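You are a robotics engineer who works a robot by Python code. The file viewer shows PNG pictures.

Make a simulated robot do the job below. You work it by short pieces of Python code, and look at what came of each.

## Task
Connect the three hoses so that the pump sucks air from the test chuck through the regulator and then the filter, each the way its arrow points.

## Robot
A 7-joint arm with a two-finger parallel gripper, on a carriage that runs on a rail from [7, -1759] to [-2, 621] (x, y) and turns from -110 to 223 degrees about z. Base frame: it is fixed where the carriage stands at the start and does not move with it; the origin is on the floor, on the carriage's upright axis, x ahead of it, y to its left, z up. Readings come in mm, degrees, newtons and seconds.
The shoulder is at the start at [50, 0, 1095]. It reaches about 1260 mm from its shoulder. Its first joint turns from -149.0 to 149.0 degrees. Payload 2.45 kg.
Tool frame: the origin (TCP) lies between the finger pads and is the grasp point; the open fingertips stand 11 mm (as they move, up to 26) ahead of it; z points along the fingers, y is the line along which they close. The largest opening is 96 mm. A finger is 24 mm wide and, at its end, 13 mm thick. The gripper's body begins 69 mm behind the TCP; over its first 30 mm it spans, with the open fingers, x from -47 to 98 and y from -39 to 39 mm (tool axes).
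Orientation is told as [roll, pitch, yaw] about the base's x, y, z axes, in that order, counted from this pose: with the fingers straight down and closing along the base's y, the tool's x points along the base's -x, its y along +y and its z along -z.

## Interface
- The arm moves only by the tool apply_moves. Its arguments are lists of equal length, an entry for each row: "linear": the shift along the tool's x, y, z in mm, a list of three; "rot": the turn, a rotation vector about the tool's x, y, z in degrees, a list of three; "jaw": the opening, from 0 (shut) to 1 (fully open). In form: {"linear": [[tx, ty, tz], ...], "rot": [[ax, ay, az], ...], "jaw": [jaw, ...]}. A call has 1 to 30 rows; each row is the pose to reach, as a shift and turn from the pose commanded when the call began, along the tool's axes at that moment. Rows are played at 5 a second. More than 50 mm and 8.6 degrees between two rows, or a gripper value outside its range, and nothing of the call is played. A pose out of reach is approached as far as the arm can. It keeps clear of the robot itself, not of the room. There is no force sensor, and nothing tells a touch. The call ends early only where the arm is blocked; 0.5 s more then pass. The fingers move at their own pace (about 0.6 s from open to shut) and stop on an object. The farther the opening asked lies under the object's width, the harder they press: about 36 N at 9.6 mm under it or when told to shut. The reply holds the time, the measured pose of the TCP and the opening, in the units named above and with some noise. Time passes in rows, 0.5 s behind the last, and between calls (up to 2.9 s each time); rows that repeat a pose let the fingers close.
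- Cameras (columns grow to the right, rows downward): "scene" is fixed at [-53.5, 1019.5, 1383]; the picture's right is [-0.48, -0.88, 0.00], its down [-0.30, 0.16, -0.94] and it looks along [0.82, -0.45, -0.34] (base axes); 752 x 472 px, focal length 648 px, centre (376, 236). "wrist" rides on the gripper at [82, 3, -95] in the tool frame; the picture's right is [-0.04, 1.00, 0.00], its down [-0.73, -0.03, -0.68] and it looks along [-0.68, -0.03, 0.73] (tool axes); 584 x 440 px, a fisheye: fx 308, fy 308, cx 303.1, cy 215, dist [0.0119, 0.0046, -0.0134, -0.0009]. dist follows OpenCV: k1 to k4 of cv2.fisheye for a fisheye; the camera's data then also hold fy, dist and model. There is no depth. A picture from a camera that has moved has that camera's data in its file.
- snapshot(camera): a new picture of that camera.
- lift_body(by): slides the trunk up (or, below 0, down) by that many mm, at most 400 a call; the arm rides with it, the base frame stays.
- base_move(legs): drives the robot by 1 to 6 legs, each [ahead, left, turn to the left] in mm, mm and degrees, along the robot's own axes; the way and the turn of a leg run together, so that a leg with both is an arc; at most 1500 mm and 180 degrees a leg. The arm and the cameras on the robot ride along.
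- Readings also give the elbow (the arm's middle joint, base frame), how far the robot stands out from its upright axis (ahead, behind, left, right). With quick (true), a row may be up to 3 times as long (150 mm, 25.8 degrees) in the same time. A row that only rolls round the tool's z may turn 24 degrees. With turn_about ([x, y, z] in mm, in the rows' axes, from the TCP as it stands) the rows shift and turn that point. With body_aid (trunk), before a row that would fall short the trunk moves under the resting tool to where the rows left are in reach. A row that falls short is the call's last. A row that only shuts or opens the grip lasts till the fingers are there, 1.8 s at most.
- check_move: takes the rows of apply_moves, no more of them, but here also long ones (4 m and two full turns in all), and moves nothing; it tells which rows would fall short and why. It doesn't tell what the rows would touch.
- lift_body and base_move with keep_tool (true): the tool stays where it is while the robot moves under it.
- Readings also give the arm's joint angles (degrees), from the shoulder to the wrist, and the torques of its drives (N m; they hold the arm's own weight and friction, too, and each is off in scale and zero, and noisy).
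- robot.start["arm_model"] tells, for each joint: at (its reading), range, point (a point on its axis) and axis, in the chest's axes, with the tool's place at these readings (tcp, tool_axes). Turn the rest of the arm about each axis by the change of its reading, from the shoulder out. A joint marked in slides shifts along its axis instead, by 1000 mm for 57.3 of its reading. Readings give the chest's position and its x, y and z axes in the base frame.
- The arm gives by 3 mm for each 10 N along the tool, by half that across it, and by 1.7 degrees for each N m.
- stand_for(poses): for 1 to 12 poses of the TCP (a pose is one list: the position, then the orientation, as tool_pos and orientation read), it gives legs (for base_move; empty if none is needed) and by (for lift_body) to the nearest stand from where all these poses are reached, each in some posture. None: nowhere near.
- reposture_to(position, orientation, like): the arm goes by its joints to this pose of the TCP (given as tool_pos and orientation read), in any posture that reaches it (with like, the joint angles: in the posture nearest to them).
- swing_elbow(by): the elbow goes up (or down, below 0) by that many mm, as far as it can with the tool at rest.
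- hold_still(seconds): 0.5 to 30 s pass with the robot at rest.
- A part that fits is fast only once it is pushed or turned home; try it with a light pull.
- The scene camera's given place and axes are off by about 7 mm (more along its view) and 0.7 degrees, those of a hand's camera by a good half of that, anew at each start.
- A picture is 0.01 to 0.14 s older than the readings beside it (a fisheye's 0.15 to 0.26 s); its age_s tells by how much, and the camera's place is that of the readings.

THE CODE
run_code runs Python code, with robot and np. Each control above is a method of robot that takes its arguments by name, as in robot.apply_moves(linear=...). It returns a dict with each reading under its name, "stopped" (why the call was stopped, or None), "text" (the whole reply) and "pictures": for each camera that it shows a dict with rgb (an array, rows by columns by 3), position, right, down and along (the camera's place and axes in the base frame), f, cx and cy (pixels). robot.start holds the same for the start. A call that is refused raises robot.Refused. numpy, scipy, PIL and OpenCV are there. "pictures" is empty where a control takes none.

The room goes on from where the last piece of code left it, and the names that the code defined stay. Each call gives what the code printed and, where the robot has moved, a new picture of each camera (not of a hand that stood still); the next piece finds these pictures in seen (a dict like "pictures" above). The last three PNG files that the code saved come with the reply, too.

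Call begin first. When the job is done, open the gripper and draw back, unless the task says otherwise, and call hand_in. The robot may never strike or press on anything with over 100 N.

Request:
begin()

```text
The code runs in /workdir/runs/start0.
time: 0.0
tool_pos: [441.9, 799.1, 1260.5]
orientation: [0.0, 0.0, 0.0]
gripper_width: 95.9
joint angles: [-63.8, 113.2, 14.6, 14.6, 0.0, -113.2, 63.8]
joint torques: [0.45, 28.04, 17.52, 9.81, -0.01, 0.17, -0.2]
elbow: [401.6, 717.7, 1438.6]
trunk travel left (down, up): [-600.0, 110.0]
robot x, y, heading: [-0.3, 3.1, -0.1]
stands out: [492.0, 267.0, 868.0, 1970.0]
chest position: [-1.2, -0.5, 1095.5]
chest axes: [[1.0, 0.0, 0.0], [0.0, 1.0, 0.0], [0.0, 0.0, 1.0]]
at 0 s; pictures: scene, wrist
```

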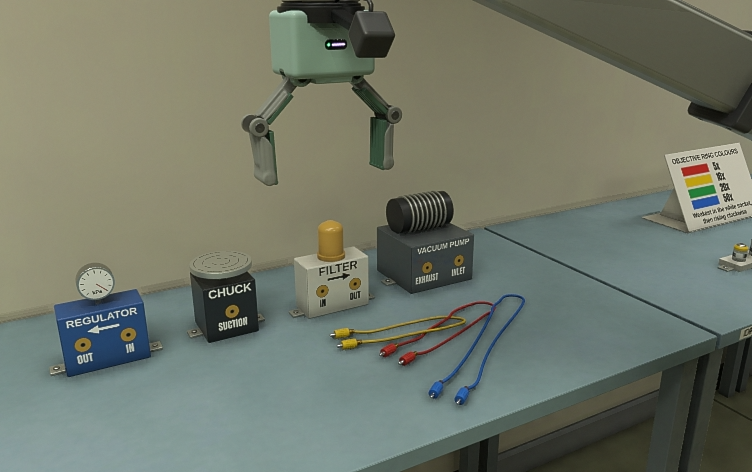

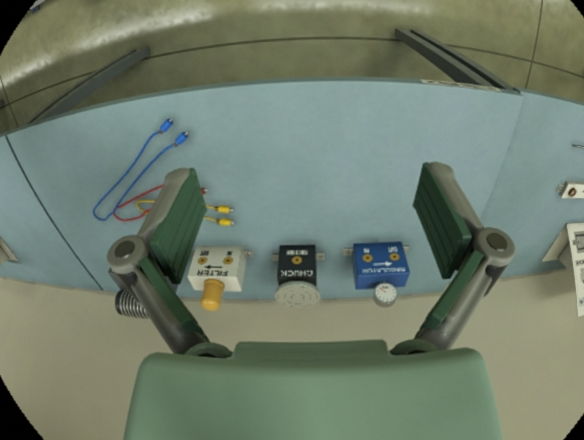

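```python
import pprint
s=robot.start
for k,v in s.items():
    if k=='pictures':
        for c,p in v.items():
            print(c,{a:(b if a!='rgb' else b.shape) for a,b in p.items()})
    else: print(k, v)
from PIL import Image
im=Image.fromarray(s['pictures']['scene']['rgb'])
im.crop((30,170,560,430)).resize((1590,780),Image.LANCZOS).save('a.png')
im=Image.fromarray(s['pictures']['wrist']['rgb'])
im.resize((1460,1100),Image.LANCZOS).save('b.png')
```

```text
stopped None
text time: 0.0
tool_pos: [441.9, 799.1, 1260.5]
orientation: [0.0, 0.0, 0.0]
gripper_width: 95.9
joint angles: [-63.8, 113.2, 14.6, 14.6, 0.0, -113.2, 63.8]
joint torques: [0.45, 28.04, 17.52, 9.81, -0.01, 0.17, -0.2]
elbow: [401.6, 717.7, 1438.6]
trunk travel left (down, up): [-600.0, 110.0]
robot x, y, heading: [-0.3, 3.1, -0.1]
stands out: [492.0, 267.0, 868.0, 1970.0]
chest position: [-1.2, -0.5, 1095.5]
chest axes: [[1.0, 0.0, 0.0], [0.0, 1.0, 0.0], [0.0, 0.0, 1.0]]
time 0.0
tool_pos [441.9, 799.1, 1260.5]
orientation [0.0, 0.0, 0.0]
gripper_width 95.9
joint angles [-63.8, 113.2, 14.6, 14.6, 0.0, -113.2, 63.8]
joint torques [0.45, 28.04, 17.52, 9.81, -0.01, 0.17, -0.2]
elbow [401.6, 717.7, 1438.6]
trunk travel left (down, up) [-600.0, 110.0]
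robot x, y, heading [-0.3, 3.1, -0.1]
stands out [492.0, 267.0, 868.0, 1970.0]
chest position [-1.2, -0.5, 1095.5]
chest axes [[1.0, 0.0, 0.0], [0.0, 1.0, 0.0], [0.0, 0.0, 1.0]]
scene {'position': array([ -53.5, 1019.5, 1383. ]), 'right': array([-0.48  , -0.8773,  0.    ]), 'down': array([-0.3001,  0.1642, -0.9397]), 'along': array([ 0.8244, -0.451 , -0.3421]), 'f': 648.4, 'cx': 376.0, 'cy': 236.0, 'age_s': 0.092, 'rgb': (472, 752, 3)}
wrist {'position': array([ 362.9,  802.7, 1355.2]), 'right': array([4.070e-02, 9.992e-01, 6.000e-04]), 'down': array([ 0.7339, -0.0303,  0.6785]), 'along': array([ 0.678 , -0.0272, -0.7346]), 'f': 308.0, 'cx': 303.1, 'cy': 215.0, 'fy': 308.0, 'dist': array([ 0.0119,  0.0046, -0.0134, -0.0009]), 'model': 'fisheye', 'age_s': 0.179, 'rgb': (440, 584, 3)}
arm_model {'at': [-63.83, 113.18, 14.56, 14.56, -0.01, -113.18, 63.82], 'range': [[-147.0, 147.0], [38.0, 138.0], [0.0, 17.0], [0.0, 17.0], [-164.0, 164.0], [-115.0, 115.0], [-172.0, 172.0]], 'point': [[50.0, 0.0, -130.0], [50.0, 0.0, 0.0], [290.9, 490.2, 233.8], [402.1, 716.3, 341.7], [402.1, 716.3, 341.7], [442.6, 798.8, 381.1], [442.6, 798.8, 316.1]], 'axis': [[0.0, 0.0, -1.0], [0.8975, -0.4411, 0.0], [0.4055, 0.825, 0.3936], [0.4055, 0.825, 0.3936], [0.4055, 0.825, 0.3936], [0.8974, -0.4411, 0.0001], [0.0001, 0.0, -1.0]], 'slides': [False, False, True, True, False, False, False], 'tcp': [442.6, 798.8, 164.5], 'tool_axes': [[-1.0, 0.0, -0.0001], [0.0, 1.0, 0.0], [0.0001, 0.0, -1.0]]}
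at 0 s; pictures: a.png, b.png
```

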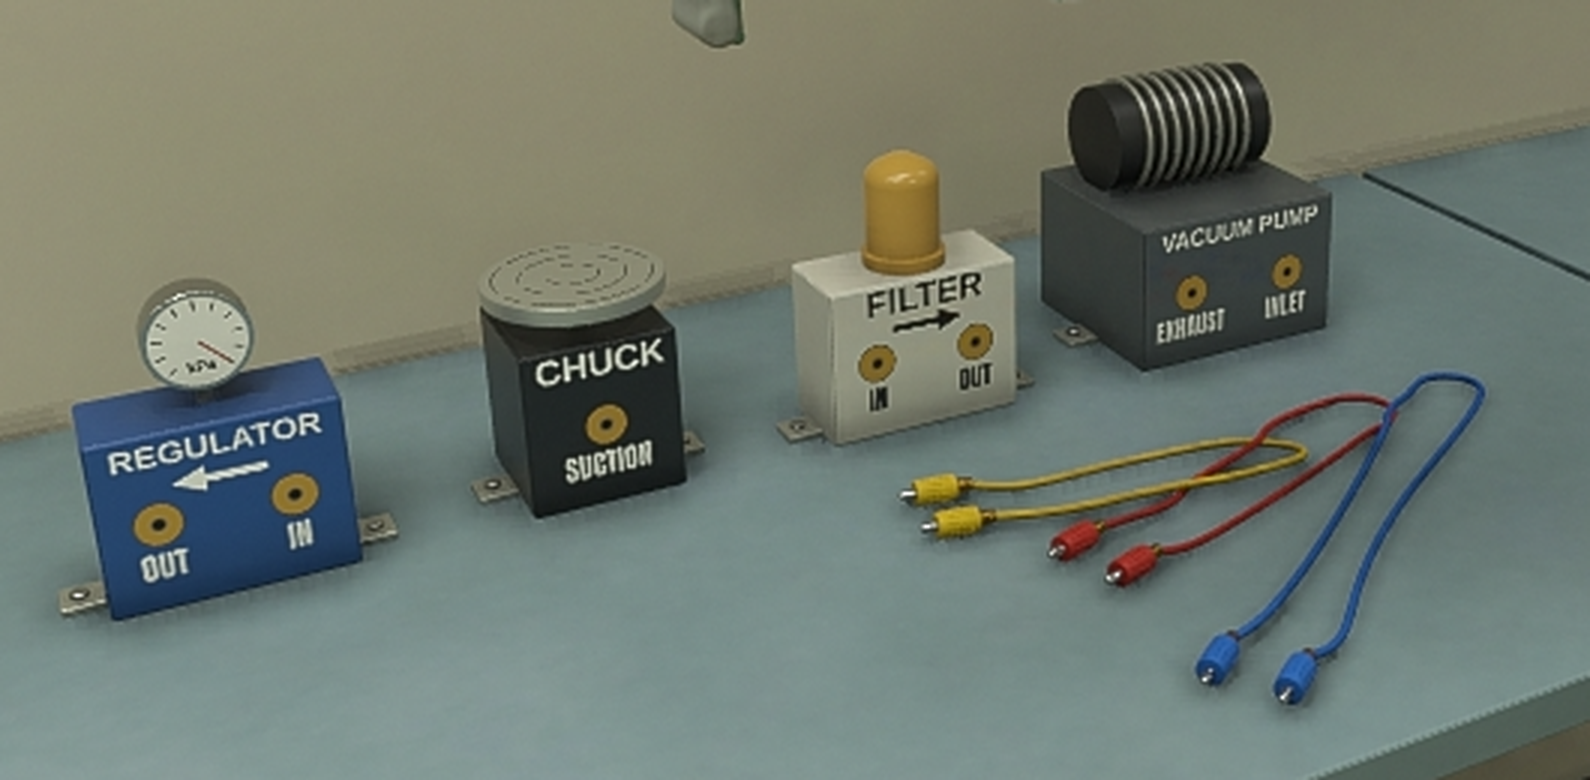

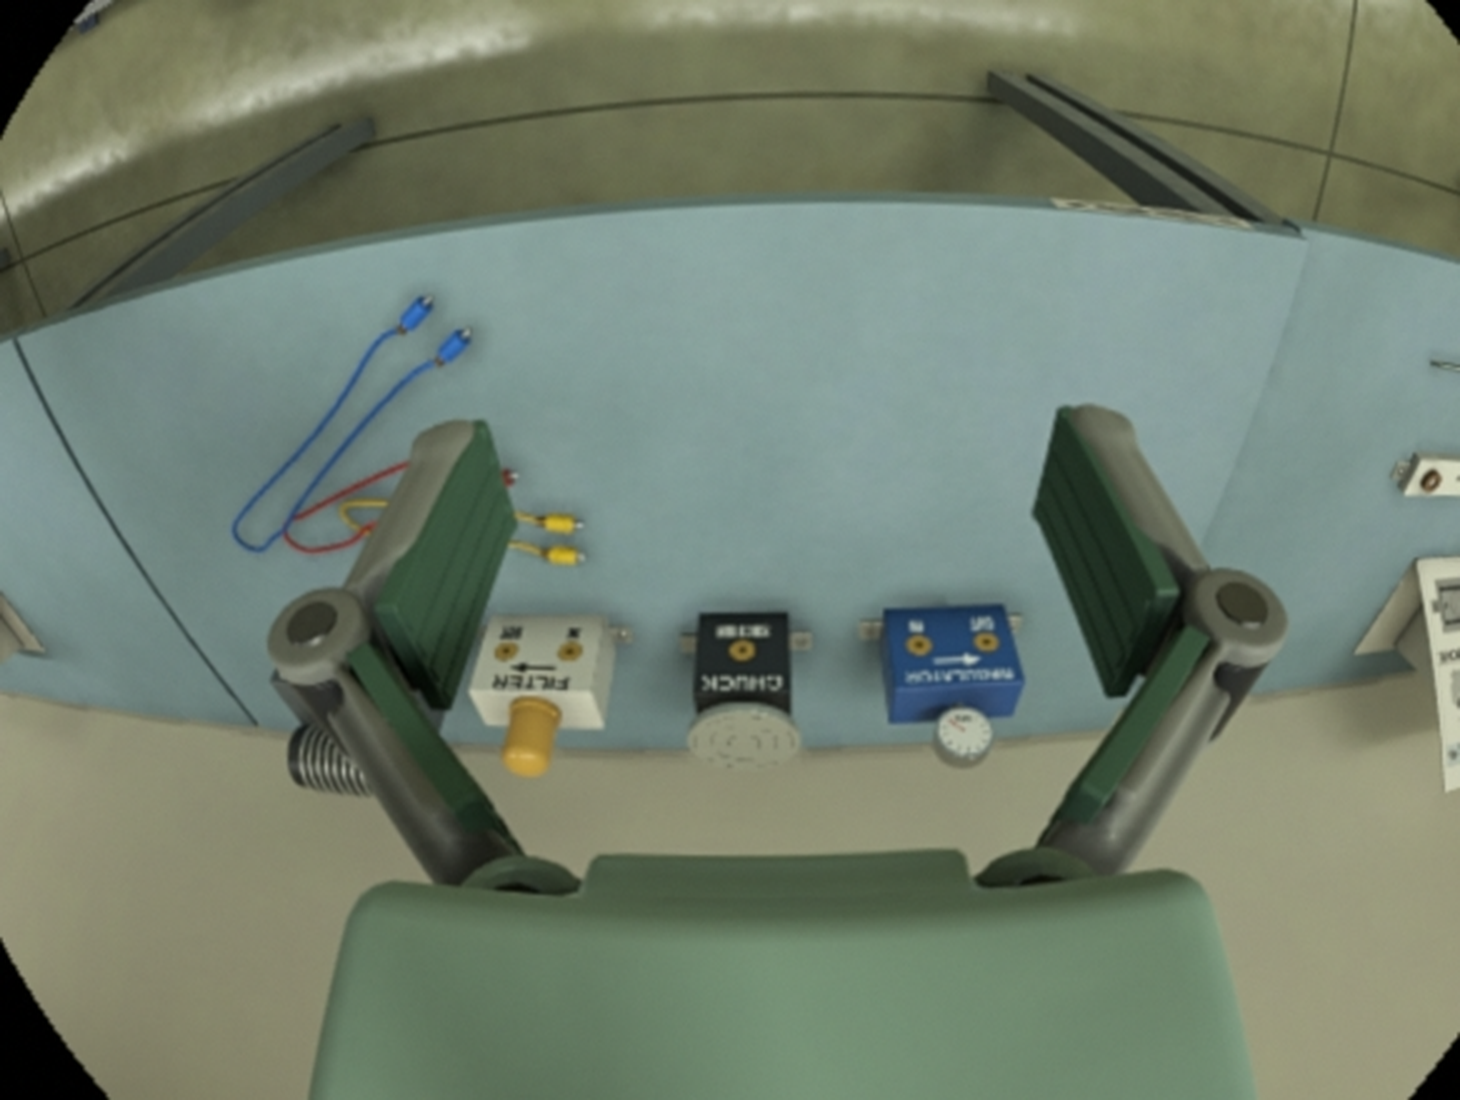

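```python
import cv2, pickle
from scipy.spatial.transform import Rotation as Rot, Slerp
from scipy.optimize import least_squares
from PIL import Image, ImageDraw
np.set_printoptions(precision=2, suppress=True, linewidth=160)
R0=np.diag([-1.,1,-1])
def o2R(o): return Rot.from_euler('xyz',o,degrees=True).as_matrix()@R0
def R2o(R): return Rot.from_matrix(R@R0).as_euler('xyz',degrees=True)
def camR(p): return np.stack([p['right'],p['down'],p['along']],1)
def ray_c(p,uv):
    x=(uv[0]-p['cx'])/p['f']; y=(uv[1]-p['cy'])/p.get('fy',p['f'])
    if p.get('model')=='fisheye':
        rd=np.hypot(x,y); k=p['dist']; th=rd
        for _ in range(20):
            th=rd/(1+k[0]*th**2+k[1]*th**4+k[2]*th**6+k[3]*th**8)
        s=np.sin(th)/max(rd,1e-9)
        return np.array([x*s,y*s,np.cos(th)])
    d=np.array([x,y,1.]); return d/np.linalg.norm(d)
def ray(p,uv): return np.array(p['position']), camR(p)@ray_c(p,uv)
def proj_c(p,Xc):
    Xc=np.atleast_2d(Xc)
    if p.get('model')=='fisheye':
        r=np.hypot(Xc[:,0],Xc[:,1]); th=np.arctan2(r,Xc[:,2]); k=p['dist']
        rd=th*(1+k[0]*th**2+k[1]*th**4+k[2]*th**6+k[3]*th**8)
        s=rd/np.maximum(r,1e-9)
        return np.stack([p['cx']+p['f']*Xc[:,0]*s,p['cy']+p['fy']*Xc[:,1]*s],1)
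    return np.stack([p['cx']+p['f']*Xc[:,0]/Xc[:,2],p['cy']+p['f']*Xc[:,1]/Xc[:,2]],1)
def proj(p,X): return proj_c(p,(np.atleast_2d(X)-p['position'])@camR(p))
def tri(obs):
    A=np.zeros((3,3));b=np.zeros(3)
    for p,uv in obs:
        o,d=ray(p,uv);M=np.eye(3)-np.outer(d,d);A+=M;b+=M@o
    X=np.linalg.solve(A,b)
    return X,[np.round(proj(p,X)[0]-uv,1) for p,uv in obs]
def onz(p,uv,z):
    o,d=ray(p,uv); return o+d*(z-o[2])/d[2]
S0=robot.start['pictures']['scene'];W0=robot.start['pictures']['wrist']
sc=lambda u,v:np.array([30+(u+.5)/3-.5,170+(v+.5)/3-.5]); wr=lambda u,v:np.array([(u+.5)/2.5-.5,(v+.5)/2.5-.5])
pts={'regOUT':((158,524),(986,641)),'regIN':((295,494),(918,644)),'chuck':((606,424),(742,650)),'filIN':((877,363),(570,651)),'filOUT':((975,341),(506,651)),
'y1':((937,489),(563,556)),'y2':((958,522),(559,523)),'b1':((1218,657),(454,346)),'b2':((1296,676),(416,314)),'regBL':((113,619),(1005,605)),'regBR':((361,561),(884,609)),'chBL':((536,517),(788,613)),'chBR':((686,482),(700,613))}
for k,(a,b) in pts.items(): print(k,*tri([(S0,sc(*a)),(W0,wr(*b))]))
```

```text
regOUT [930.03 996.58 891.91] [array([-2.6, -1.8]), array([-1.4, -1.4])]
regIN [933.08 929.84 889.6 ] [array([-2.4, -1.4]), array([-1.3, -1.2])]
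chuck [939.56 760.57 885.64] [array([-2. , -0.6]), array([-1.2, -0.7])]
filIN [943.5  589.25 882.62] [array([-1.2,  0.1]), array([-0.9, -0.2])]
filOUT [946.69 519.89 880.7 ] [array([-0.8,  0.3]), array([-0.6,  0. ])]
y1 [851.41 594.82 841.38] [array([-1.7,  0.2]), array([-1.2, -0.3])]
y2 [809.66 601.07 842.05] [array([-1.2,  0.2]), array([-0.9, -0.1])]
b1 [617.51 555.76 850.27] [array([-1.5,  0.5]), array([-1.1, -0.1])]
b2 [586.79 531.32 849.59] [array([-1.4,  0.5]), array([-1.1, -0. ])]
regBL [ 929.39 1025.37  845.89] [array([-3.3, -2.2]), array([-1.6, -1.6])]
regBR [936.05 902.01 839.92] [array([-2.7, -1.3]), array([-1.5, -1.2])]
chBL [939.86 805.52 838.32] [array([-2.5, -0.9]), array([-1.4, -1. ])]
chBR [938.02 717.18 837.82] [array([-2.1, -0.4]), array([-1.3, -0.7])]
at 0 s; pictures: none, as the robot has not moved
```

```python
poses=[[915,997,885,0,-20,0],[915,300,885,0,-20,0],[590,531,850,0,-20,140],[850,595,850,0,-20,90]]
print(robot.stand_for(poses=poses)['text'])
print(o2R([0,-20,0]))
r=robot.base_move(legs=[[0,430,0]],keep_tool=True)
print(r['text'])
```

```text
legs: [[-2.1, 528.9, 0.0]]
by: 0.0
[[-0.94  0.    0.34]
 [ 0.    1.    0.  ]
 [-0.34  0.   -0.94]]
time: 2.6
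tool_pos: [442.3, 797.1, 1260.0]
orientation: [0.0, 0.0, 0.0]
gripper_width: 95.9
joint angles: [-60.8, 115.3, 12.3, 12.3, 0.0, -115.3, 60.8]
joint torques: [0.58, 25.81, 19.49, 9.96, 0.09, 0.25, -0.1]
elbow: [398.7, 717.5, 1430.7]
trunk travel left (down, up): [-600.0, 110.0]
robot x, y, heading: [-2.7, 95.4, 0.2]
stands out: [493.0, 267.0, 772.0, 2065.0]
chest position: [-0.5, 95.4, 1095.5]
chest axes: [[1.0, 0.0, 0.0], [0.0, 1.0, 0.0001], [0.0, -0.0001, 1.0]]
cut short: leg 1
at 3 s; pictures: scene, wrist
```

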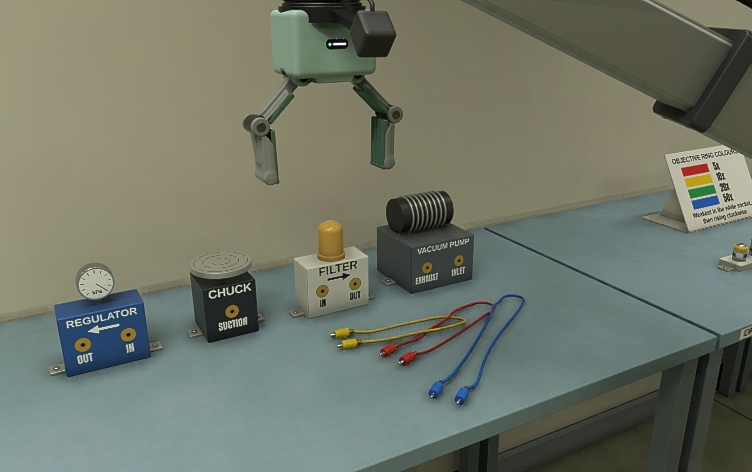

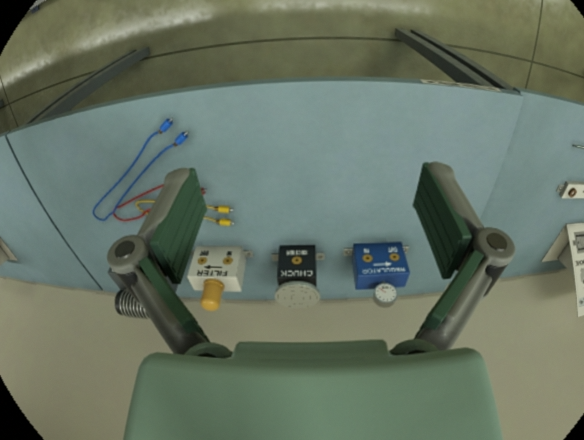

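```python
class St: pass
st=St()
def sync(r):
    st.p=np.array(r['tool_pos'],float); st.R=o2R(r['orientation'])
sync(r); st.jaw=1.0; st.last=r
def rows_for(wps,step=40,astep=7,p0=None,Rc=None,j0=None):
    p0=st.p if p0 is None else p0; Rc=st.R if Rc is None else Rc
    p,R,j=p0,Rc,(st.jaw if j0 is None else j0); out=[]
    for w in wps:
        p1=np.array(w[0],float) if w[0] is not None else p
        R1=R if w[1] is None else (np.array(w[1]) if np.ndim(w[1])==2 else o2R(w[1]))
        j1=w[2] if len(w)>2 and w[2] is not None else j
        rv=Rot.from_matrix(R.T@R1).as_rotvec()
        n=max(1,int(np.ceil(np.linalg.norm(p1-p)/step-1e-6)),int(np.ceil(np.degrees(np.linalg.norm(rv))/astep-1e-6)))
        for i in range(1,n+1):
            out.append((p+(p1-p)*i/n,R@Rot.from_rotvec(rv*i/n).as_matrix(),j1))
        p,R,j=p1,R1,j1
    return out
def torel(rows):
    return dict(linear=[[float(x) for x in st.R.T@(p-st.p)] for p,R,j in rows],rot=[[float(x) for x in np.degrees(Rot.from_matrix(st.R.T@R).as_rotvec())] for p,R,j in rows],jaw=[float(j) for p,R,j in rows])
def brief(r):
    print('t',r['time'],'pos',r['tool_pos'],'ori',r['orientation'],'w',r['gripper_width'],'err',np.round(np.array(r['tool_pos'])-st.p,1),'q',r['joint angles'],'stop',r['stopped'])
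def path(wps,step=40,astep=7,quiet=False):
    rows=rows_for(wps,step,astep)
    while rows:
        n=0
        while n<min(30,len(rows)) and np.degrees(Rot.from_matrix(st.R.T@rows[n][1]).magnitude())<170: n+=1
        ch,rows=rows[:n],rows[n:]
        r=robot.apply_moves(**torel(ch)); st.last=r
        st.p,st.R,st.jaw=ch[-1]
        if r['stopped'] or 'short' in r['text']:
            print('!!',r['text']); sync(r); raise RuntimeError('stopped')
    if not quiet: brief(r)
    return r
def go(p=None,o=None,j=None,**k): return path([(p,o,j)],**k)
def chk(wps):
    print(robot.check_move(**torel(rows_for(wps,400,60)))['text'])
chk([([700,720,1120],[0,-10,0])])
r=go([700,720,1120],[0,-10,0])
print(r.keys(), r['pictures'].keys())
r=robot.base_move(legs=[[0,380,0]],keep_tool=True)
print(r['text']); sync(r)
```

```text
every row is in reach
t 4.7 pos [701.4, 720.7, 1119.7] ori [0.1, -9.8, 0.1] w 95.9 err [ 1.4  0.7 -0.3] q [-45.5, 105.2, 12.8, 12.8, -7.0, -98.2, 44.0] stop None
dict_keys(['stopped', 'text', 'time', 'tool_pos', 'orientation', 'gripper_width', 'joint angles', 'joint torques', 'elbow', "joints allow a turn about the tool's z of", 'trunk travel left (down, up)', 'robot x, y, heading', 'stands out', 'chest position', 'chest axes', 'pictures']) dict_keys([])
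time: 12.6
tool_pos: [701.0, 717.7, 1120.3]
orientation: [0.1, -9.8, 0.1]
gripper_width: 95.9
joint angles: [-21.7, 109.8, 7.0, 7.0, -3.6, -100.6, 20.7]
joint torques: [1.03, 20.65, 14.84, 7.07, -0.14, 0.38, -0.16]
elbow: [577.3, 681.8, 1297.9]
trunk travel left (down, up): [-600.0, 110.0]
robot x, y, heading: [-2.1, 467.2, -0.1]
stands out: [736.0, 267.0, 361.0, 2440.0]
chest position: [-0.7, 470.1, 1094.5]
chest axes: [[1.0, 0.0007, 0.0], [-0.0007, 1.0, -0.0004], [0.0, 0.0004, 1.0]]
at 13 s; pictures: scene, wrist
```

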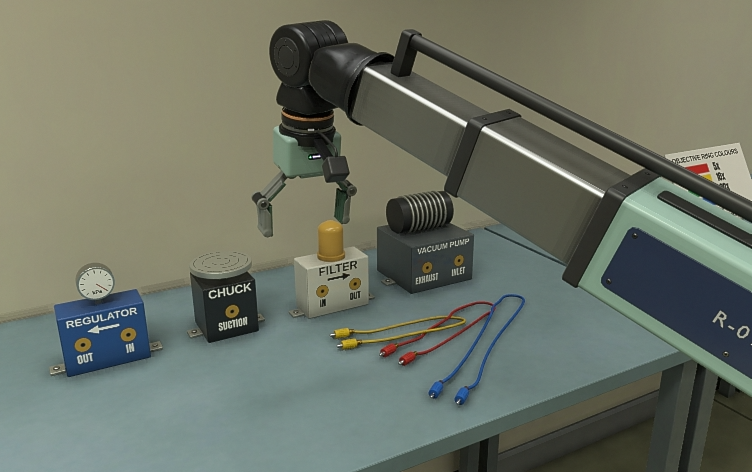

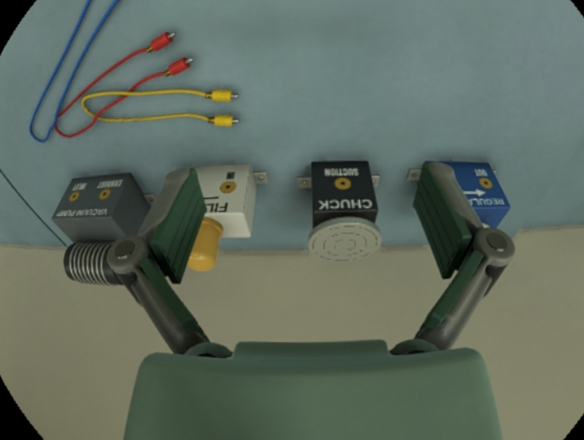

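```python
views=[]
def snap(tag=None,wait=0.0):
    if wait: robot.hold_still(seconds=wait)
    r=robot.snapshot(camera='wrist'); p=dict(r['pictures']['wrist'])
    p['tp']=np.array(r['tool_pos']) if 'tool_pos' in r else np.array(st.last['tool_pos']); p['to']=np.array(r['orientation']) if 'orientation' in r else np.array(st.last['orientation'])
    p['cp']=st.p.copy(); p['cR']=st.R.copy(); p['tag']=tag; p['q']=r.get('joint angles'); p['w']=r.get('gripper_width')
    views.append(p); st.snap=r
    return p
go([760,620,1020],[0,0,0])
p=snap('a',0.5); print(st.snap['text']); print({k:v for k,v in p.items() if k!='rgb'})
for i in range(4):
    p=snap('rep'); print(p['tp'],p['to'],p['position'],p['along'])
Image.fromarray(p['rgb']).resize((1168,880),Image.LANCZOS).save('a.png')
```

```text
t 13.8 pos [758.2, 619.5, 1020.3] ori [0.2, -0.1, 0.2] w 95.9 err [-1.8 -0.5  0.3] q [-11.8, 101.1, 8.0, 8.0, 0.2, -101.0, 11.8] stop None
taken
{'position': array([ 676.7,  622.9, 1115.8]), 'right': array([0.04, 1.  , 0.  ]), 'down': array([ 0.73, -0.03,  0.68]), 'along': array([ 0.68, -0.02, -0.73]), 'f': 308.0, 'cx': 303.1, 'cy': 215.0, 'fy': 308.0, 'dist': array([ 0.01,  0.  , -0.01, -0.  ]), 'model': 'fisheye', 'age_s': 0.196, 'tp': array([ 758.2,  619.5, 1020.3]), 'to': array([ 0.2, -0.1,  0.2]), 'cp': array([ 760.,  620., 1020.]), 'cR': array([[-1.,  0., -0.],
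       [-0.,  1., -0.],
       [ 0., -0., -1.]]), 'tag': 'a', 'q': None, 'w': None}
[ 758.2  619.5 1020.3] [ 0.2 -0.1  0.2] [ 676.7  622.9 1115.8] [ 0.68 -0.02 -0.73]
[ 758.2  619.5 1020.3] [ 0.2 -0.1  0.2] [ 676.7  622.9 1115.8] [ 0.68 -0.02 -0.73]
[ 758.2  619.5 1020.3] [ 0.2 -0.1  0.2] [ 676.7  622.9 1115.8] [ 0.68 -0.02 -0.73]
[ 758.2  619.5 1020.3] [ 0.2 -0.1  0.2] [ 676.7  622.9 1115.8] [ 0.68 -0.02 -0.73]
at 14 s; pictures: scene, wrist, a.png
```

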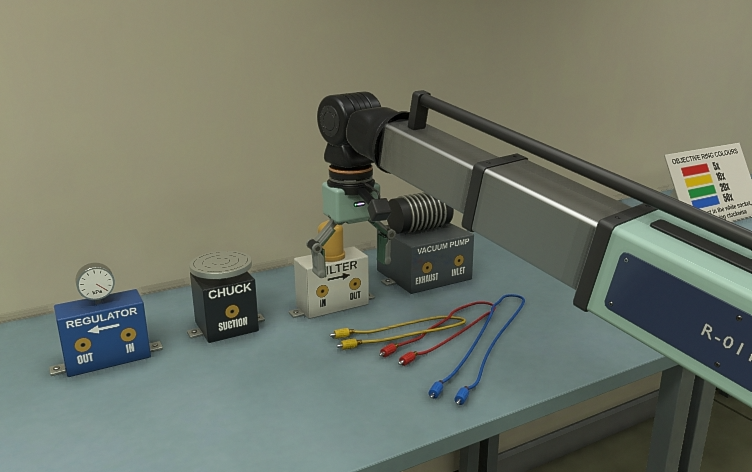

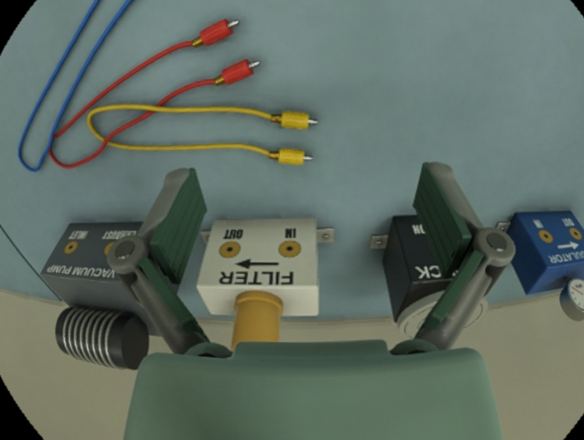

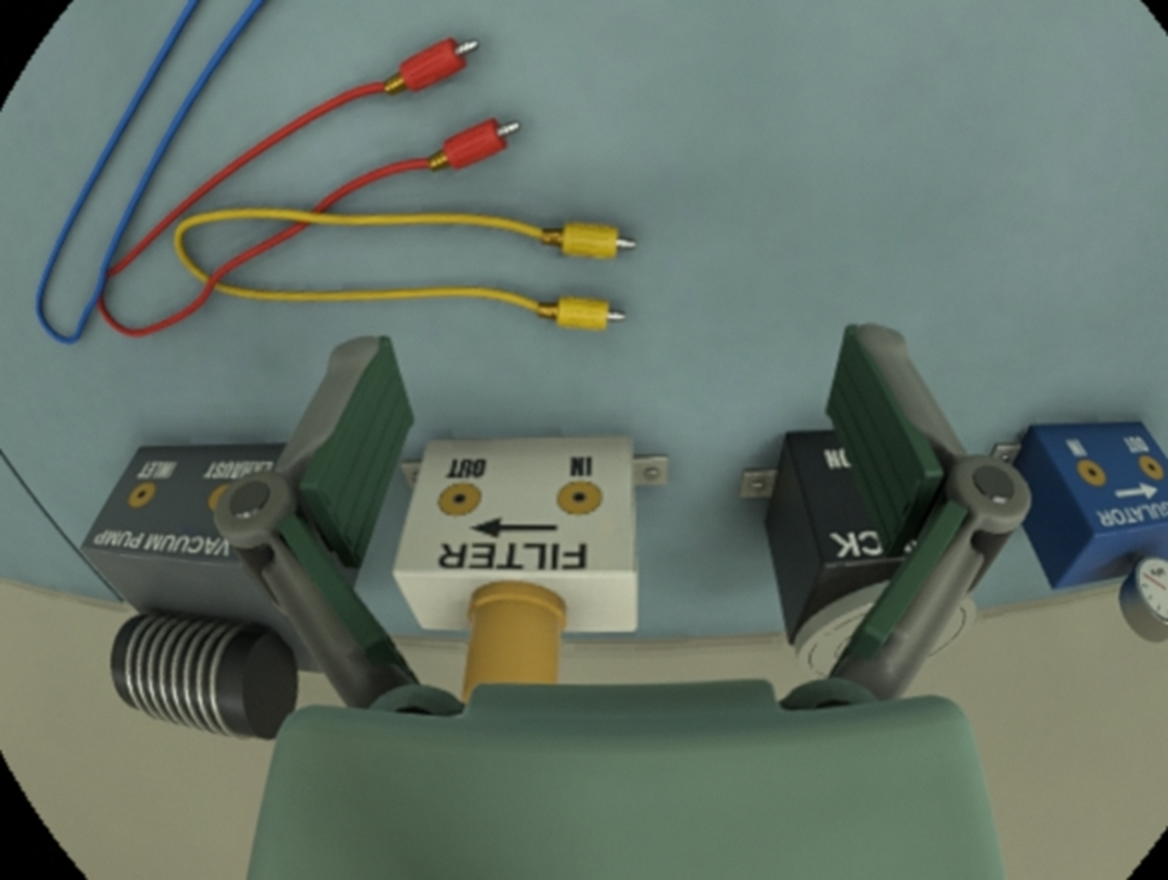

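```python
for i in range(6):
    r=robot.hold_still(seconds=0.5); p=robot.snapshot(camera='wrist')['pictures']['wrist']
    R=o2R(r['orientation'])
    print(r['tool_pos'],r['orientation'],r['joint angles'],r['chest position'],R.T@(p['position']-r['tool_pos']),np.degrees(Rot.from_matrix(R.T@camR(p)).as_rotvec()))
```

```text
[758.3, 619.4, 1020.3] [0.1, -0.2, 0.1] [-11.9, 101.1, 8.0, 8.0, 0.1, -100.9, 11.8] [-0.7, 469.6, 1094.5] [ 81.26   3.81 -95.88] [-32.94 -34.27  87.59]
[758.3, 619.4, 1020.2] [0.1, -0.2, 0.1] [-11.9, 101.1, 8.0, 8.0, 0.1, -100.9, 11.8] [-0.7, 469.6, 1094.5] [ 81.26   3.81 -95.88] [-32.94 -34.27  87.6 ]
[758.3, 619.4, 1020.2] [0.1, -0.2, 0.1] [-11.9, 101.1, 8.0, 8.0, 0.1, -100.9, 11.8] [-0.7, 469.6, 1094.5] [ 81.26   3.81 -95.98] [-32.94 -34.27  87.6 ]
[758.3, 619.4, 1020.2] [0.1, -0.2, 0.1] [-11.9, 101.1, 8.0, 8.0, 0.1, -100.9, 11.8] [-0.7, 469.6, 1094.5] [ 81.26   3.81 -95.98] [-32.94 -34.27  87.6 ]
[758.3, 619.4, 1020.2] [0.1, -0.2, 0.1] [-11.9, 101.1, 8.0, 8.0, 0.1, -100.9, 11.8] [-0.7, 469.6, 1094.5] [ 81.26   3.81 -95.98] [-32.94 -34.27  87.6 ]
[758.3, 619.4, 1020.2] [0.1, -0.2, 0.1] [-11.9, 101.1, 8.0, 8.0, 0.1, -100.9, 11.8] [-0.7, 469.6, 1094.5] [ 81.26   3.81 -95.88] [-32.94 -34.27  87.6 ]
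at 17 s; pictures: scene, wrist
```

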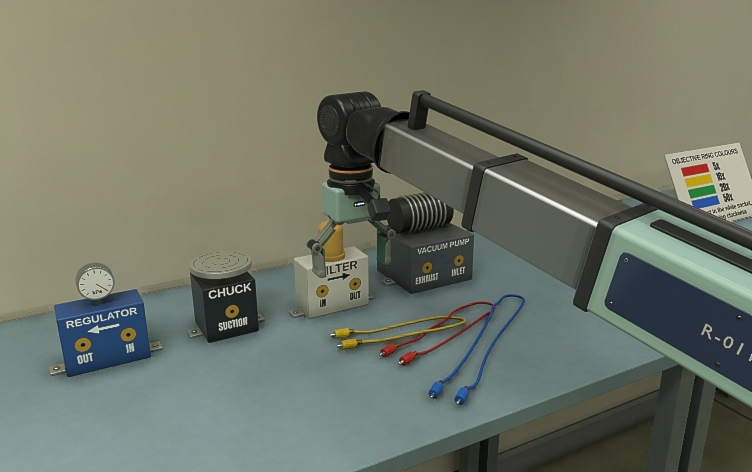

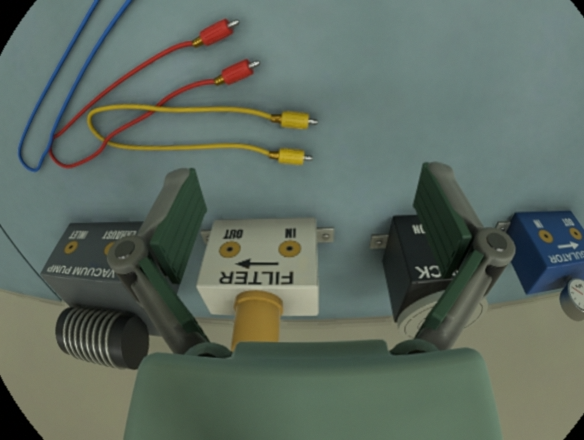

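```python
views=[]
def snap(tag=None,wait=0.5):
    if wait: st.last=robot.hold_still(seconds=wait)
    r=robot.snapshot(camera='wrist'); p=dict(r['pictures']['wrist']); L=st.last
    p['tp']=np.array(L['tool_pos']); p['to']=np.array(L['orientation'])
    p['cp']=st.p.copy(); p['cR']=st.R.copy(); p['tag']=tag; p['q']=L['joint angles']; p['w']=L['gripper_width']; p['chest']=L['chest position']; p['tq']=L['joint torques']
    views.append(p); return p
cal=[([760,620,1020],[0,0,0]),([850,555,930],[0,-20,0]),([840,480,950],[0,-10,-25]),([850,330,930],[0,-20,0]),([830,400,950],[0,-10,30]),([820,560,960],[0,0,45]),
([780,560,960],[0,-15,90]),([850,680,940],[15,-15,0]),([860,760,920],[0,-20,0]),([850,860,950],[-15,-10,0]),([860,960,920],[0,-20,0]),([830,900,950],[0,-5,35]),([830,880,950],[0,-15,-35]),([720,760,950],[0,-25,0])]
for P,o in cal:
    go(P,o,quiet=True); p=snap('cal')
    R=o2R(p['to'])
    print(len(views)-1,p['tp']-P,p['to']-o,R.T@(p['position']-p['tp']),np.degrees(Rot.from_matrix(R.T@camR(p)).as_rotvec()),p['chest'])
def sheet(vs,fn,cols=3,s=1):
    W,H=int(584*s),int(440*s); rows=(len(vs)+cols-1)//cols
    im=Image.new('RGB',(W*cols,H*rows))
    for i,v in enumerate(vs): im.paste(Image.fromarray(v['rgb']).resize((W,H),Image.LANCZOS),((i%cols)*W,(i//cols)*H))
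    im.save(fn)
sheet(views[:9],'a.png'); sheet(views[9:],'b.png')
```

```text
0 [-1.7 -0.6  0.2] [ 0.1 -0.2  0.1] [ 81.26   3.81 -95.88] [-32.94 -34.27  87.6 ] [-0.7, 469.6, 1094.5]
1 [ 0.2 -0.7  1. ] [0.  0.1 0.1] [ 81.19   2.99 -94.16] [-32.88 -34.24  87.62] [-0.7, 469.6, 1094.5]
2 [ 0.6 -2.1  1.2] [-0.1 -0.1  0.1] [ 82.28   4.2  -95.31] [-32.87 -34.26  87.48] [-0.7, 469.6, 1094.5]
3 [-1.1  0.4  0.4] [-0.1 -0.1  0. ] [ 81.29   2.94 -94.18] [-32.78 -34.27  87.62] [-0.7, 469.6, 1094.5]
4 [ 0.3 -1.7  0.8] [ 0.2  0.  -0.2] [ 80.65   2.88 -94.33] [-33.08 -34.24  87.33] [-0.7, 469.6, 1094.5]
5 [-2.2 -3.2 -0.2] [ 0.   0.1 -0.2] [ 81.35   0.99 -94.66] [-32.88 -34.33  87.63] [-0.7, 469.6, 1094.5]
6 [ 0.1 -2.1 -0.7] [ 0.   0.1 -0.1] [ 80.23   0.62 -95.96] [-32.99 -34.4   87.42] [-0.7, 469.6, 1094.5]
7 [ 0.2 -2.4 -0.8] [0.3 0.1 0.1] [ 82.24   4.8  -95.29] [-32.98 -34.45  87.55] [-1.7, 469.3, 1095.1]
8 [ 0.6 -2.2 -0.5] [ 0.  -0.2  0.1] [ 81.69   2.89 -95.37] [-33.03 -34.3   87.58] [-1.7, 469.3, 1095.1]
9 [ 2.2 -2.   0.2] [0.  0.2 0. ] [ 83.8    3.79 -94.8 ] [-32.96 -34.36  87.63] [-1.7, 469.3, 1095.1]
10 [ 1.1 -0.4  0.3] [0.  0.  0.1] [ 82.7    2.89 -94.38] [-32.92 -34.35  87.48] [-1.7, 469.3, 1095.1]
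11 [-0.2 -2.6  1. ] [ 0.2 -0.1  0. ] [ 80.56   4.82 -93.31] [-32.83 -34.26  87.58] [-1.7, 469.3, 1095.1]
12 [-1.  -1.4  0.4] [ 0.1 -0.2  0.4] [ 80.91   6.16 -94.2 ] [-32.88 -34.43  87.79] [-1.7, 469.3, 1095.1]
13 [ 0.2 -1.6  0.3] [-0.2  0.   0. ] [ 81.54   4.37 -94.42] [-32.79 -34.37  87.6 ] [-1.7, 469.3, 1095.1]
at 47 s; pictures: scene, wrist, a.png, b.png
```

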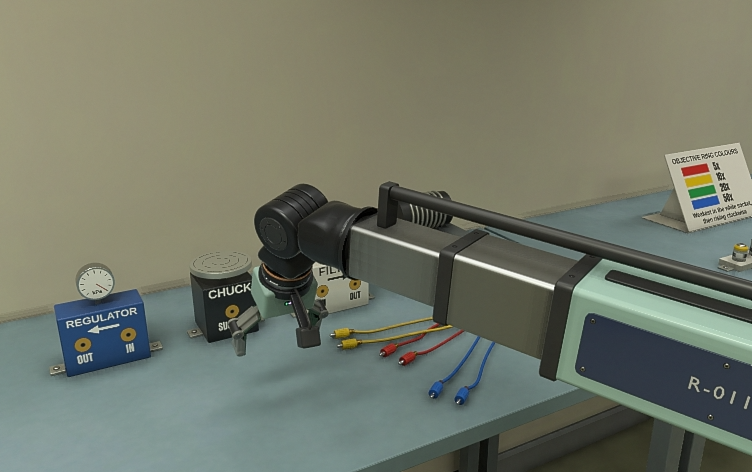

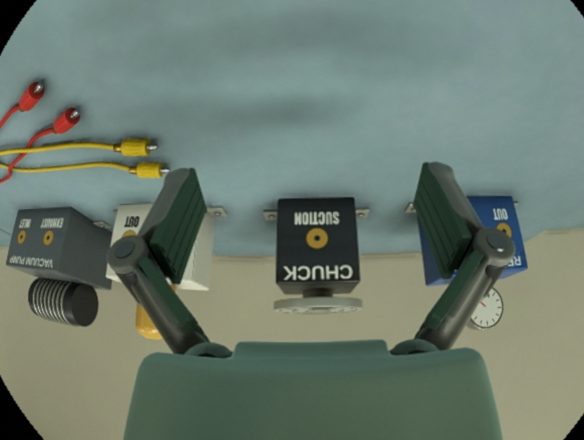

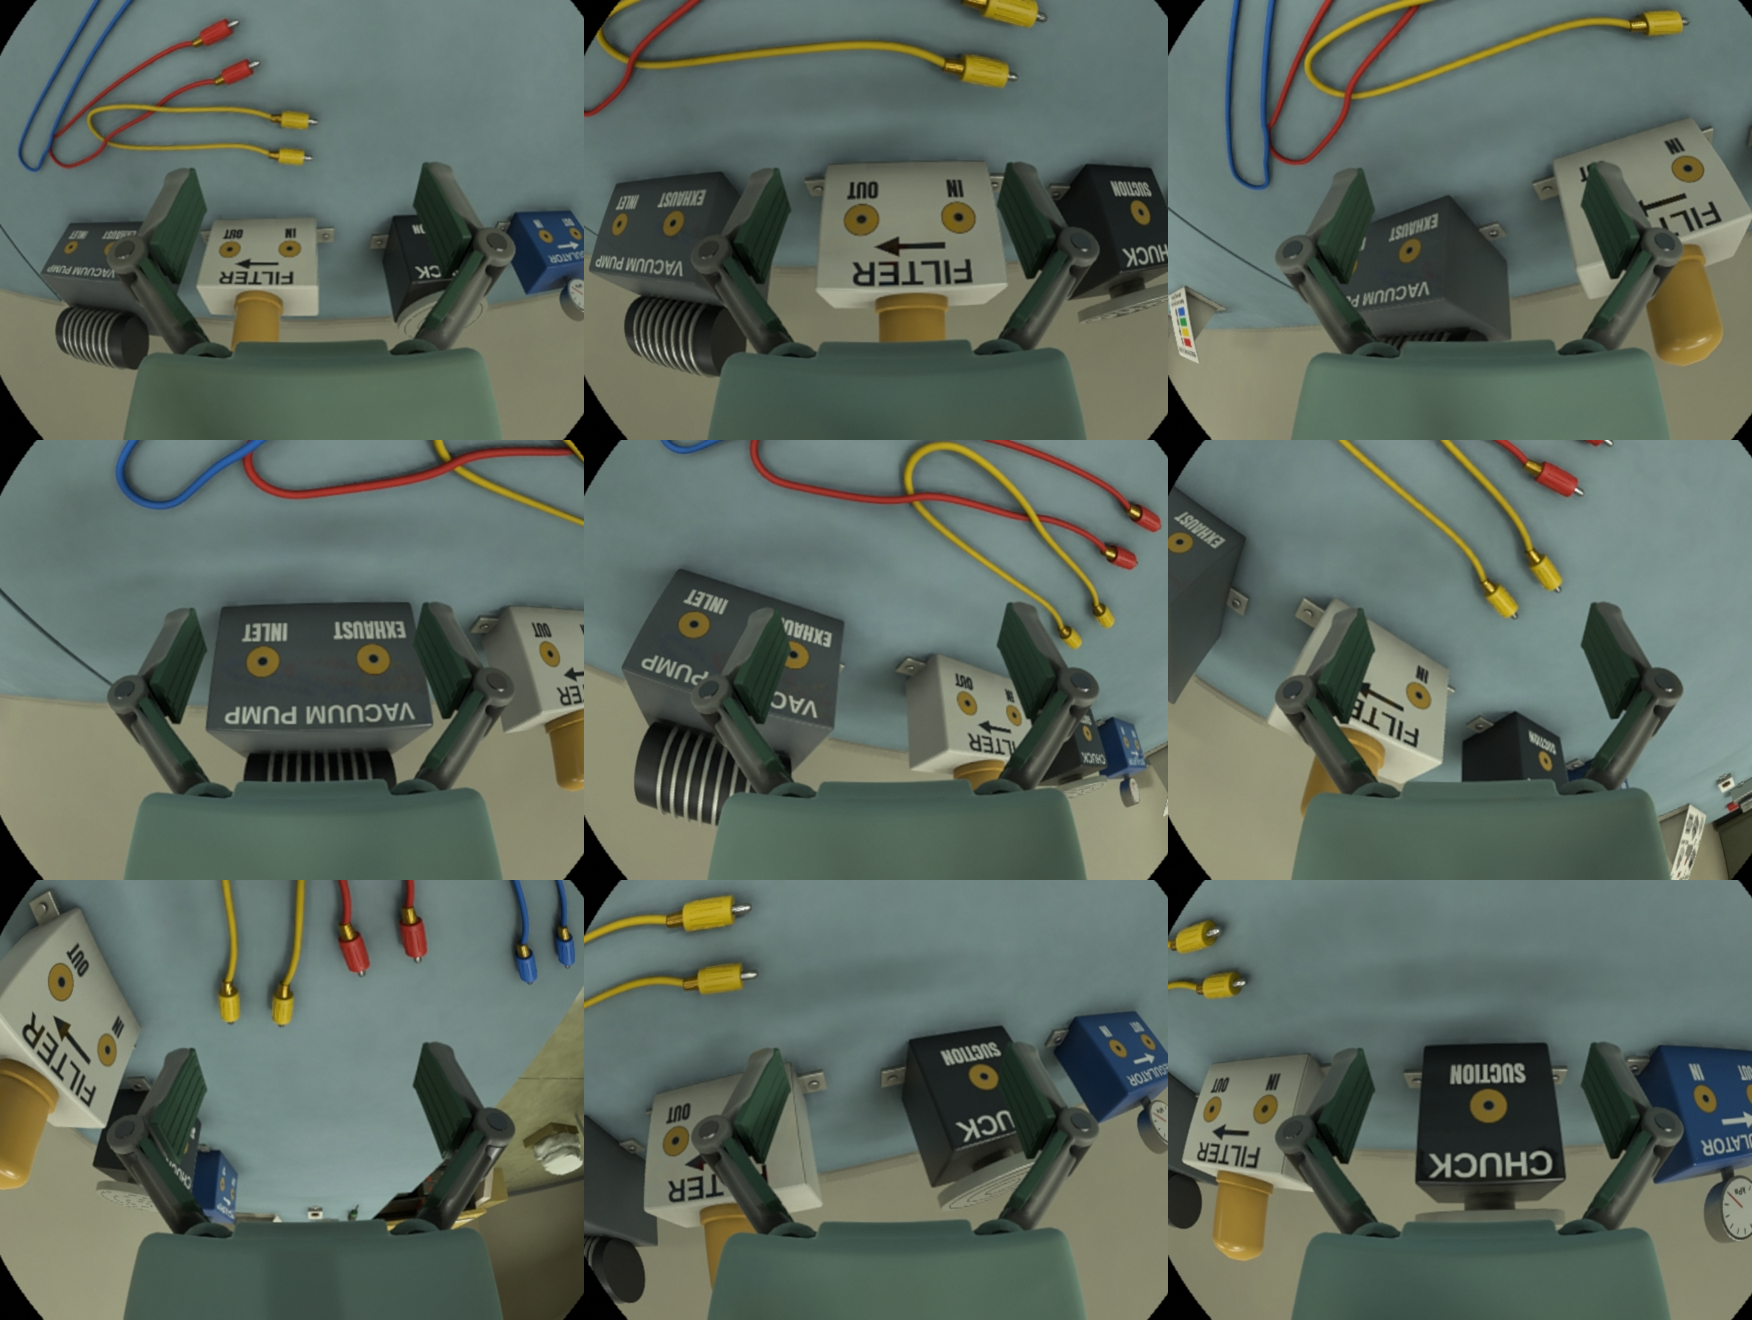

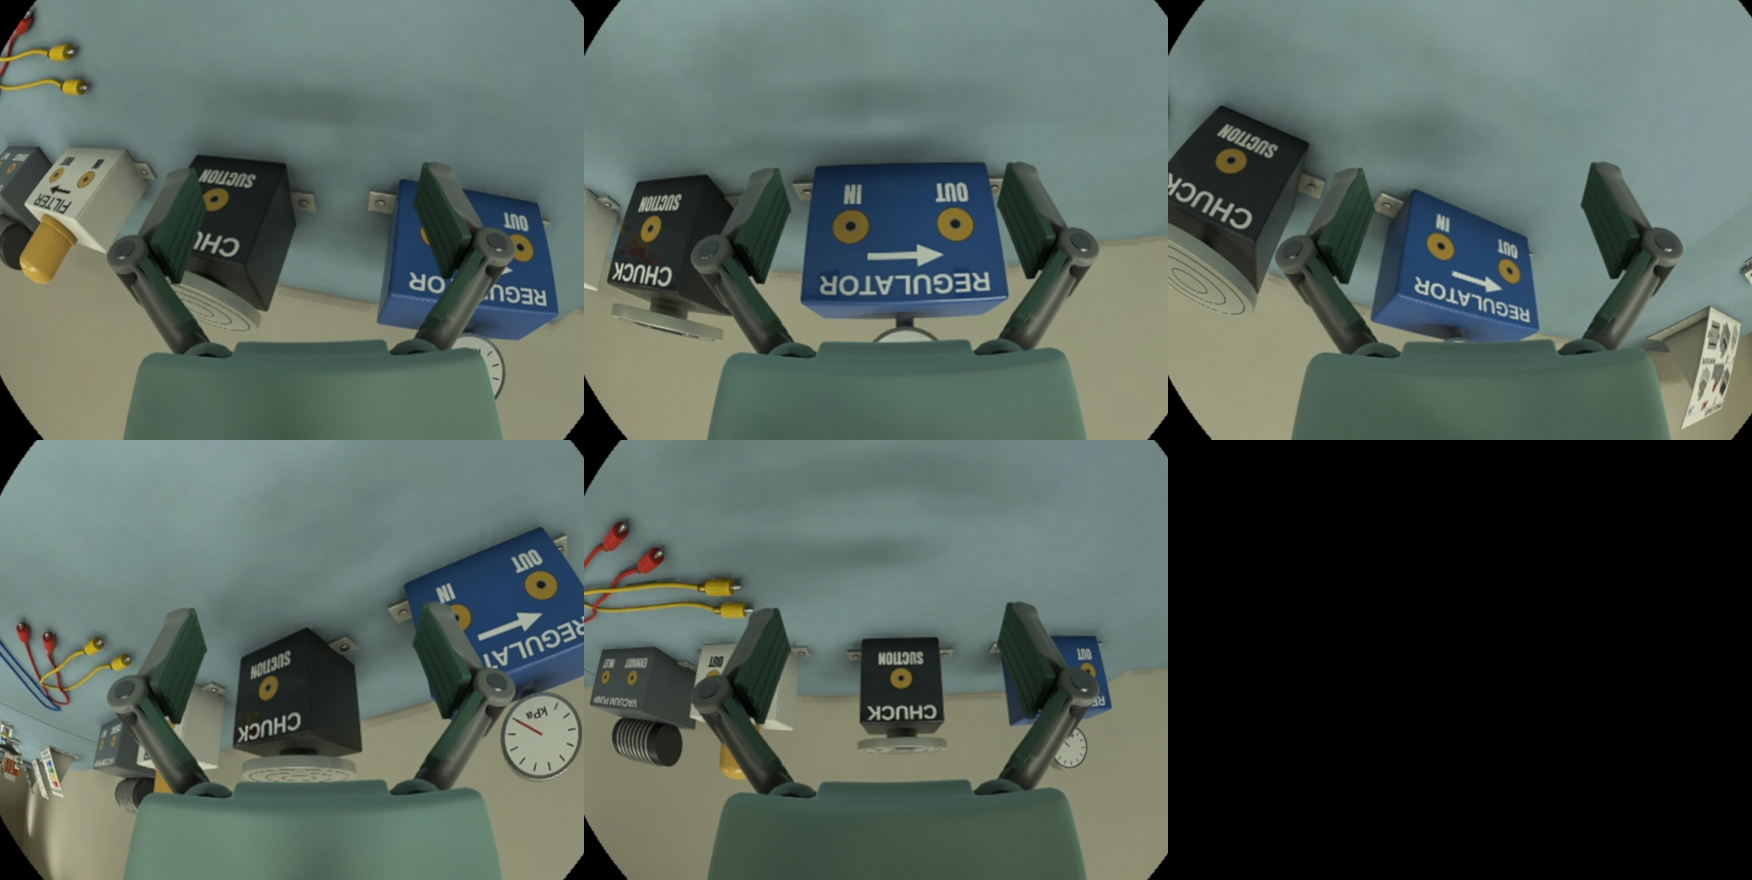

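```python
from scipy import ndimage as ndi
man={0:{'pIN':(71,247),'fOUT':(230,249),'fIN':(290,248),'rIN':(546,236),'rOUT':(576,234)},
1:{'pIN':(36,224),'pEX':(90,223),'fOUT':(277,219),'fIN':(374,217),'ch':(557,212)},
2:{'pEX':(242,250),'fIN':(519,168)},
3:{'pIN':(262,221),'pEX':(373,219),'fOUT':(549,213)},
4:{'pIN':(110,184),'fOUT':(382,263),'ch':(503,293)},
5:{'pEX':(12,102),'fIN':(250,256),'ch':(377,321)},
6:{'fOUT':(61,102),'fIN':(107,169)},
7:{'fOUT':(92,260),'ch':(399,196),'rIN':(534,168),'rOUT':(565,158)},
8:{'fOUT':(44,229),'fIN':(97,229),'ch':(320,225),'rIN':(537,218)},
9:{'fOUT':(56,177),'fIN':(86,179),'ch':(215,199)},
10:{'ch':(67,229),'rIN':(266,226),'rOUT':(371,224)},
11:{'ch':(63,160),'rIN':(272,246),'rOUT':(341,271)},
12:{'ch':(268,248),'rOUT':(541,145)},
13:{'pIN':(21,237),'pEX':(48,238),'ch':(317,238)}}
def portc(rgb,uv,r=22,dbg=False):
    u,v=int(round(uv[0])),int(round(uv[1])); x0,y0=max(0,u-r),max(0,v-r)
    c=rgb[y0:v+r+1,x0:u+r+1].astype(np.float32); k=4
    c=cv2.resize(c,None,fx=k,fy=k,interpolation=cv2.INTER_CUBIC)
    y=(c[...,0]-c[...,2])
    cy,cx=(v-y0)*k+2,(u-x0)*k+2
    loc=y[max(0,cy-24):cy+24,max(0,cx-24):cx+24]; hi=np.percentile(loc,85)
    m=y>hi*0.55; f=ndi.binary_fill_holes(m); lab,n=ndi.label(f); L=lab[cy,cx]
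    if L==0: return None
    f=lab==L; inner=ndi.binary_erosion(f,iterations=max(2,int(np.sqrt(f.sum()/np.pi)*0.35)))
    g=c[...,0]; ref=np.median(g[m&f]); w=np.clip(ref*0.85-g,0,None)*inner
    if w.sum()==0: return None
    yy,xx=np.mgrid[:f.shape[0],:f.shape[1]]
    T=lambda a,b:np.array([x0+(a+.5)/k-.5,y0+(b+.5)/k-.5])
    return T((w*xx).sum()/w.sum(),(w*yy).sum()/w.sum()),T(xx[f].mean(),yy[f].mean()),np.sqrt(f.sum()/np.pi)/k
obs=[]
for i,d in man.items():
    for k,uv in d.items():
        o=portc(views[i]['rgb'],uv)
        if o is None: print('none',i,k); continue
        obs.append((i,k,o[0],o[1],o[2])); print(i,k,o[0],o[1]-o[0],round(o[2],1))
names=['pIN','pEX','fOUT','fIN','ch','rIN','rOUT']
Rc0=Rot.from_rotvec(np.radians([-32.92,-34.33,87.58])).as_matrix(); tc0=np.array([81.6,3.3,-94.7])
def toolpose(v,src):
    if src=='cam':
        R=camR(v)@Rc0.T; return v['position']-R@tc0,R
    if src=='read': return v['tp'],o2R(v['to'])
    if src=='cmd': return v['cp'],v['cR']
def fit(src,which=2):
    X0=np.array([tri([(views[o[0]],o[which]) for o in obs if o[1]==n])[0] for n in names])
    def res(x):
        Rc=Rc0@Rot.from_rotvec(np.radians(x[:3])).as_matrix(); tc=tc0+x[3:6]; X=x[6:].reshape(-1,3); out=[]
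        for o in obs:
            v=views[o[0]]; P,R=toolpose(v,src)
            out.append(proj_c(v,Rc.T@(R.T@(X[names.index(o[1])]-P)-tc))[0]-o[which])
        return np.concatenate(out+[x[:3]/0.5*0.5,x[3:6]/4*0.5])
    s=least_squares(res,np.r_[np.zeros(6),X0.ravel()],loss='soft_l1')
    print(src,which,'rms',np.sqrt(np.mean(s.fun[:-6]**2)),s.x[:6]); print(s.x[6:].reshape(-1,3)); return s
for src in ['cam','read','cmd']:
    for w in (2,3): s=fit(src,w)
```

```text
0 pIN [ 70.43 246.56] [0.09 0.31] 5.9
0 fOUT [229.31 248.77] [0.13 0.31] 8.9
0 fIN [289.08 248.03] [0.16 0.36] 9.3
0 rIN [545.62 235.61] [-0.31  0.24] 5.5
0 rOUT [575.33 233.  ] [-0.18  0.21] 4.7
1 pIN [ 34.88 223.57] [0.39 0.23] 8.4
1 pEX [ 88.52 222.68] [0.54 0.26] 10.8
1 fOUT [277.05 218.74] [0.08 0.71] 16.4
1 fIN [374.27 216.71] [-0.54  0.51] 16.1
1 ch [556.52 211.78] [-0.54  0.28] 10.1
2 pEX [240.97 249.88] [0.45 0.43] 10.9
2 fIN [519.37 167.94] [0.01 0.65] 14.2
3 pIN [262.21 220.84] [0.21 0.4 ] 16.0
3 pEX [373.09 218.24] [-0.24  0.68] 16.0
3 fOUT [549.86 213.4 ] [-0.81  0.22] 10.2
4 pIN [109.55 183.75] [-0.01  0.57] 14.3
4 fOUT [383.08 262.65] [-0.49  0.51] 9.9
4 ch [503.12 292.55] [-0.35  0.2 ] 5.0
5 pEX [ 11.29 101.53] [0.11 0.7 ] 11.3
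5 fIN [250.49 254.91] [-0.45  0.4 ] 11.9
5 ch [377.41 320.42] [-0.43  0.1 ] 7.1
6 fOUT [ 61.12 101.58] [-0.77  0.08] 15.1
6 fIN [107.13 169.5 ] [-0.57  0.13] 11.9
7 fOUT [ 91.06 260.27] [0.46 0.44] 13.3
7 ch [399.68 195.94] [-0.42  0.51] 13.2
7 rIN [533.87 167.69] [-0.34  0.32] 7.1
7 rOUT [563.97 161.39] [-0.31  0.18] 5.7
8 fOUT [ 43.51 228.65] [0.42 0.41] 9.6
8 fIN [ 96.41 228.4 ] [0.56 0.46] 12.4
8 ch [320.17 224.91] [-0.06  0.47] 18.0
8 rIN [537.3  217.98] [-0.6   0.28] 11.3
9 fOUT [ 55.81 174.37] [0.22 0.32] 6.2
9 fIN [ 85.27 178.77] [0.2  0.41] 7.3
9 ch [213.92 198.64] [1.42 0.04] 11.5
10 ch [ 66.02 228.1 ] [0.24 0.61] 10.9
10 rIN [266.15 225.69] [0.15 0.55] 17.2
10 rOUT [370.87 223.34] [-0.13  0.52] 17.0
11 ch [ 62.69 159.95] [-0.09  0.63] 13.7
11 rIN [272.66 245.73] [-0.6   0.35] 12.4
11 rOUT [341.27 270.43] [-0.42  0.32] 10.2
12 ch [267.56 247.3 ] [0.37 0.44] 10.1
12 rOUT [540.59 144.26] [0.04 0.61] 14.7
13 pIN [ 20.97 236.44] [0.25 0.08] 5.0
13 pEX [ 47.64 237.22] [0.21 0.18] 5.8
13 ch [316.68 237.66] [-0.09  0.21] 10.2
cam 2 rms 0.6272710927841826 [-0.19  0.13 -0.49 -2.49 -1.91 -1.66]
[[930.28 297.77 901.63]
 [929.2  373.44 901.66]
 [928.64 532.6  902.06]
 [928.64 598.31 901.75]
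 [928.23 765.51 901.38]
 [926.85 932.56 901.6 ]
 [926.08 998.35 902.09]]
cam 3 rms 0.638677458835897 [-0.22  0.15 -0.48 -2.23 -2.12 -1.23]
[[930.86 297.66 901.2 ]
 [929.89 373.3  901.24]
 [929.35 532.42 901.65]
 [929.26 598.18 901.37]
 [928.85 765.47 900.92]
 [927.43 932.39 901.21]
 [926.5  998.23 901.79]]
read 2 rms 0.7395813717202849 [-0.15  0.06 -0.39 -1.3  -3.35 -0.11]
[[928.55 296.   900.23]
 [927.29 372.21 900.47]
 [927.75 530.57 899.62]
 [927.98 596.48 899.38]
 [927.47 763.18 899.76]
 [927.92 930.78 899.19]
 [927.24 997.09 899.27]]
read 3 rms 0.7500654444479554 [-0.17  0.08 -0.39 -1.07 -3.56  0.25]
[[929.12 295.86 899.84]
 [927.95 372.06 900.08]
 [928.44 530.35 899.24]
 [928.57 596.33 899.07]
 [928.18 763.09 899.32]
 [928.53 930.6  898.82]
 [927.67 996.95 898.99]]
cmd 2 rms 0.6320988410241897 [-0.25  0.26 -0.44  0.31 -2.47  1.83]
[[929.25 297.64 897.02]
 [929.41 374.08 896.54]
 [927.3  533.09 897.33]
 [926.95 599.61 897.24]
 [925.65 766.65 897.96]
 [925.14 932.88 897.75]
 [925.28 998.93 897.64]]
cmd 3 rms 0.6364257263170202 [-0.28  0.28 -0.44  0.62 -2.7   2.39]
[[929.82 297.51 896.46]
 [930.11 373.94 895.92]
 [928.04 532.91 896.79]
 [927.52 599.42 896.75]
 [926.21 766.58 897.39]
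 [925.72 932.69 897.21]
 [925.69 998.8  897.19]]
at 47 s; pictures: none, as the robot has not moved
```

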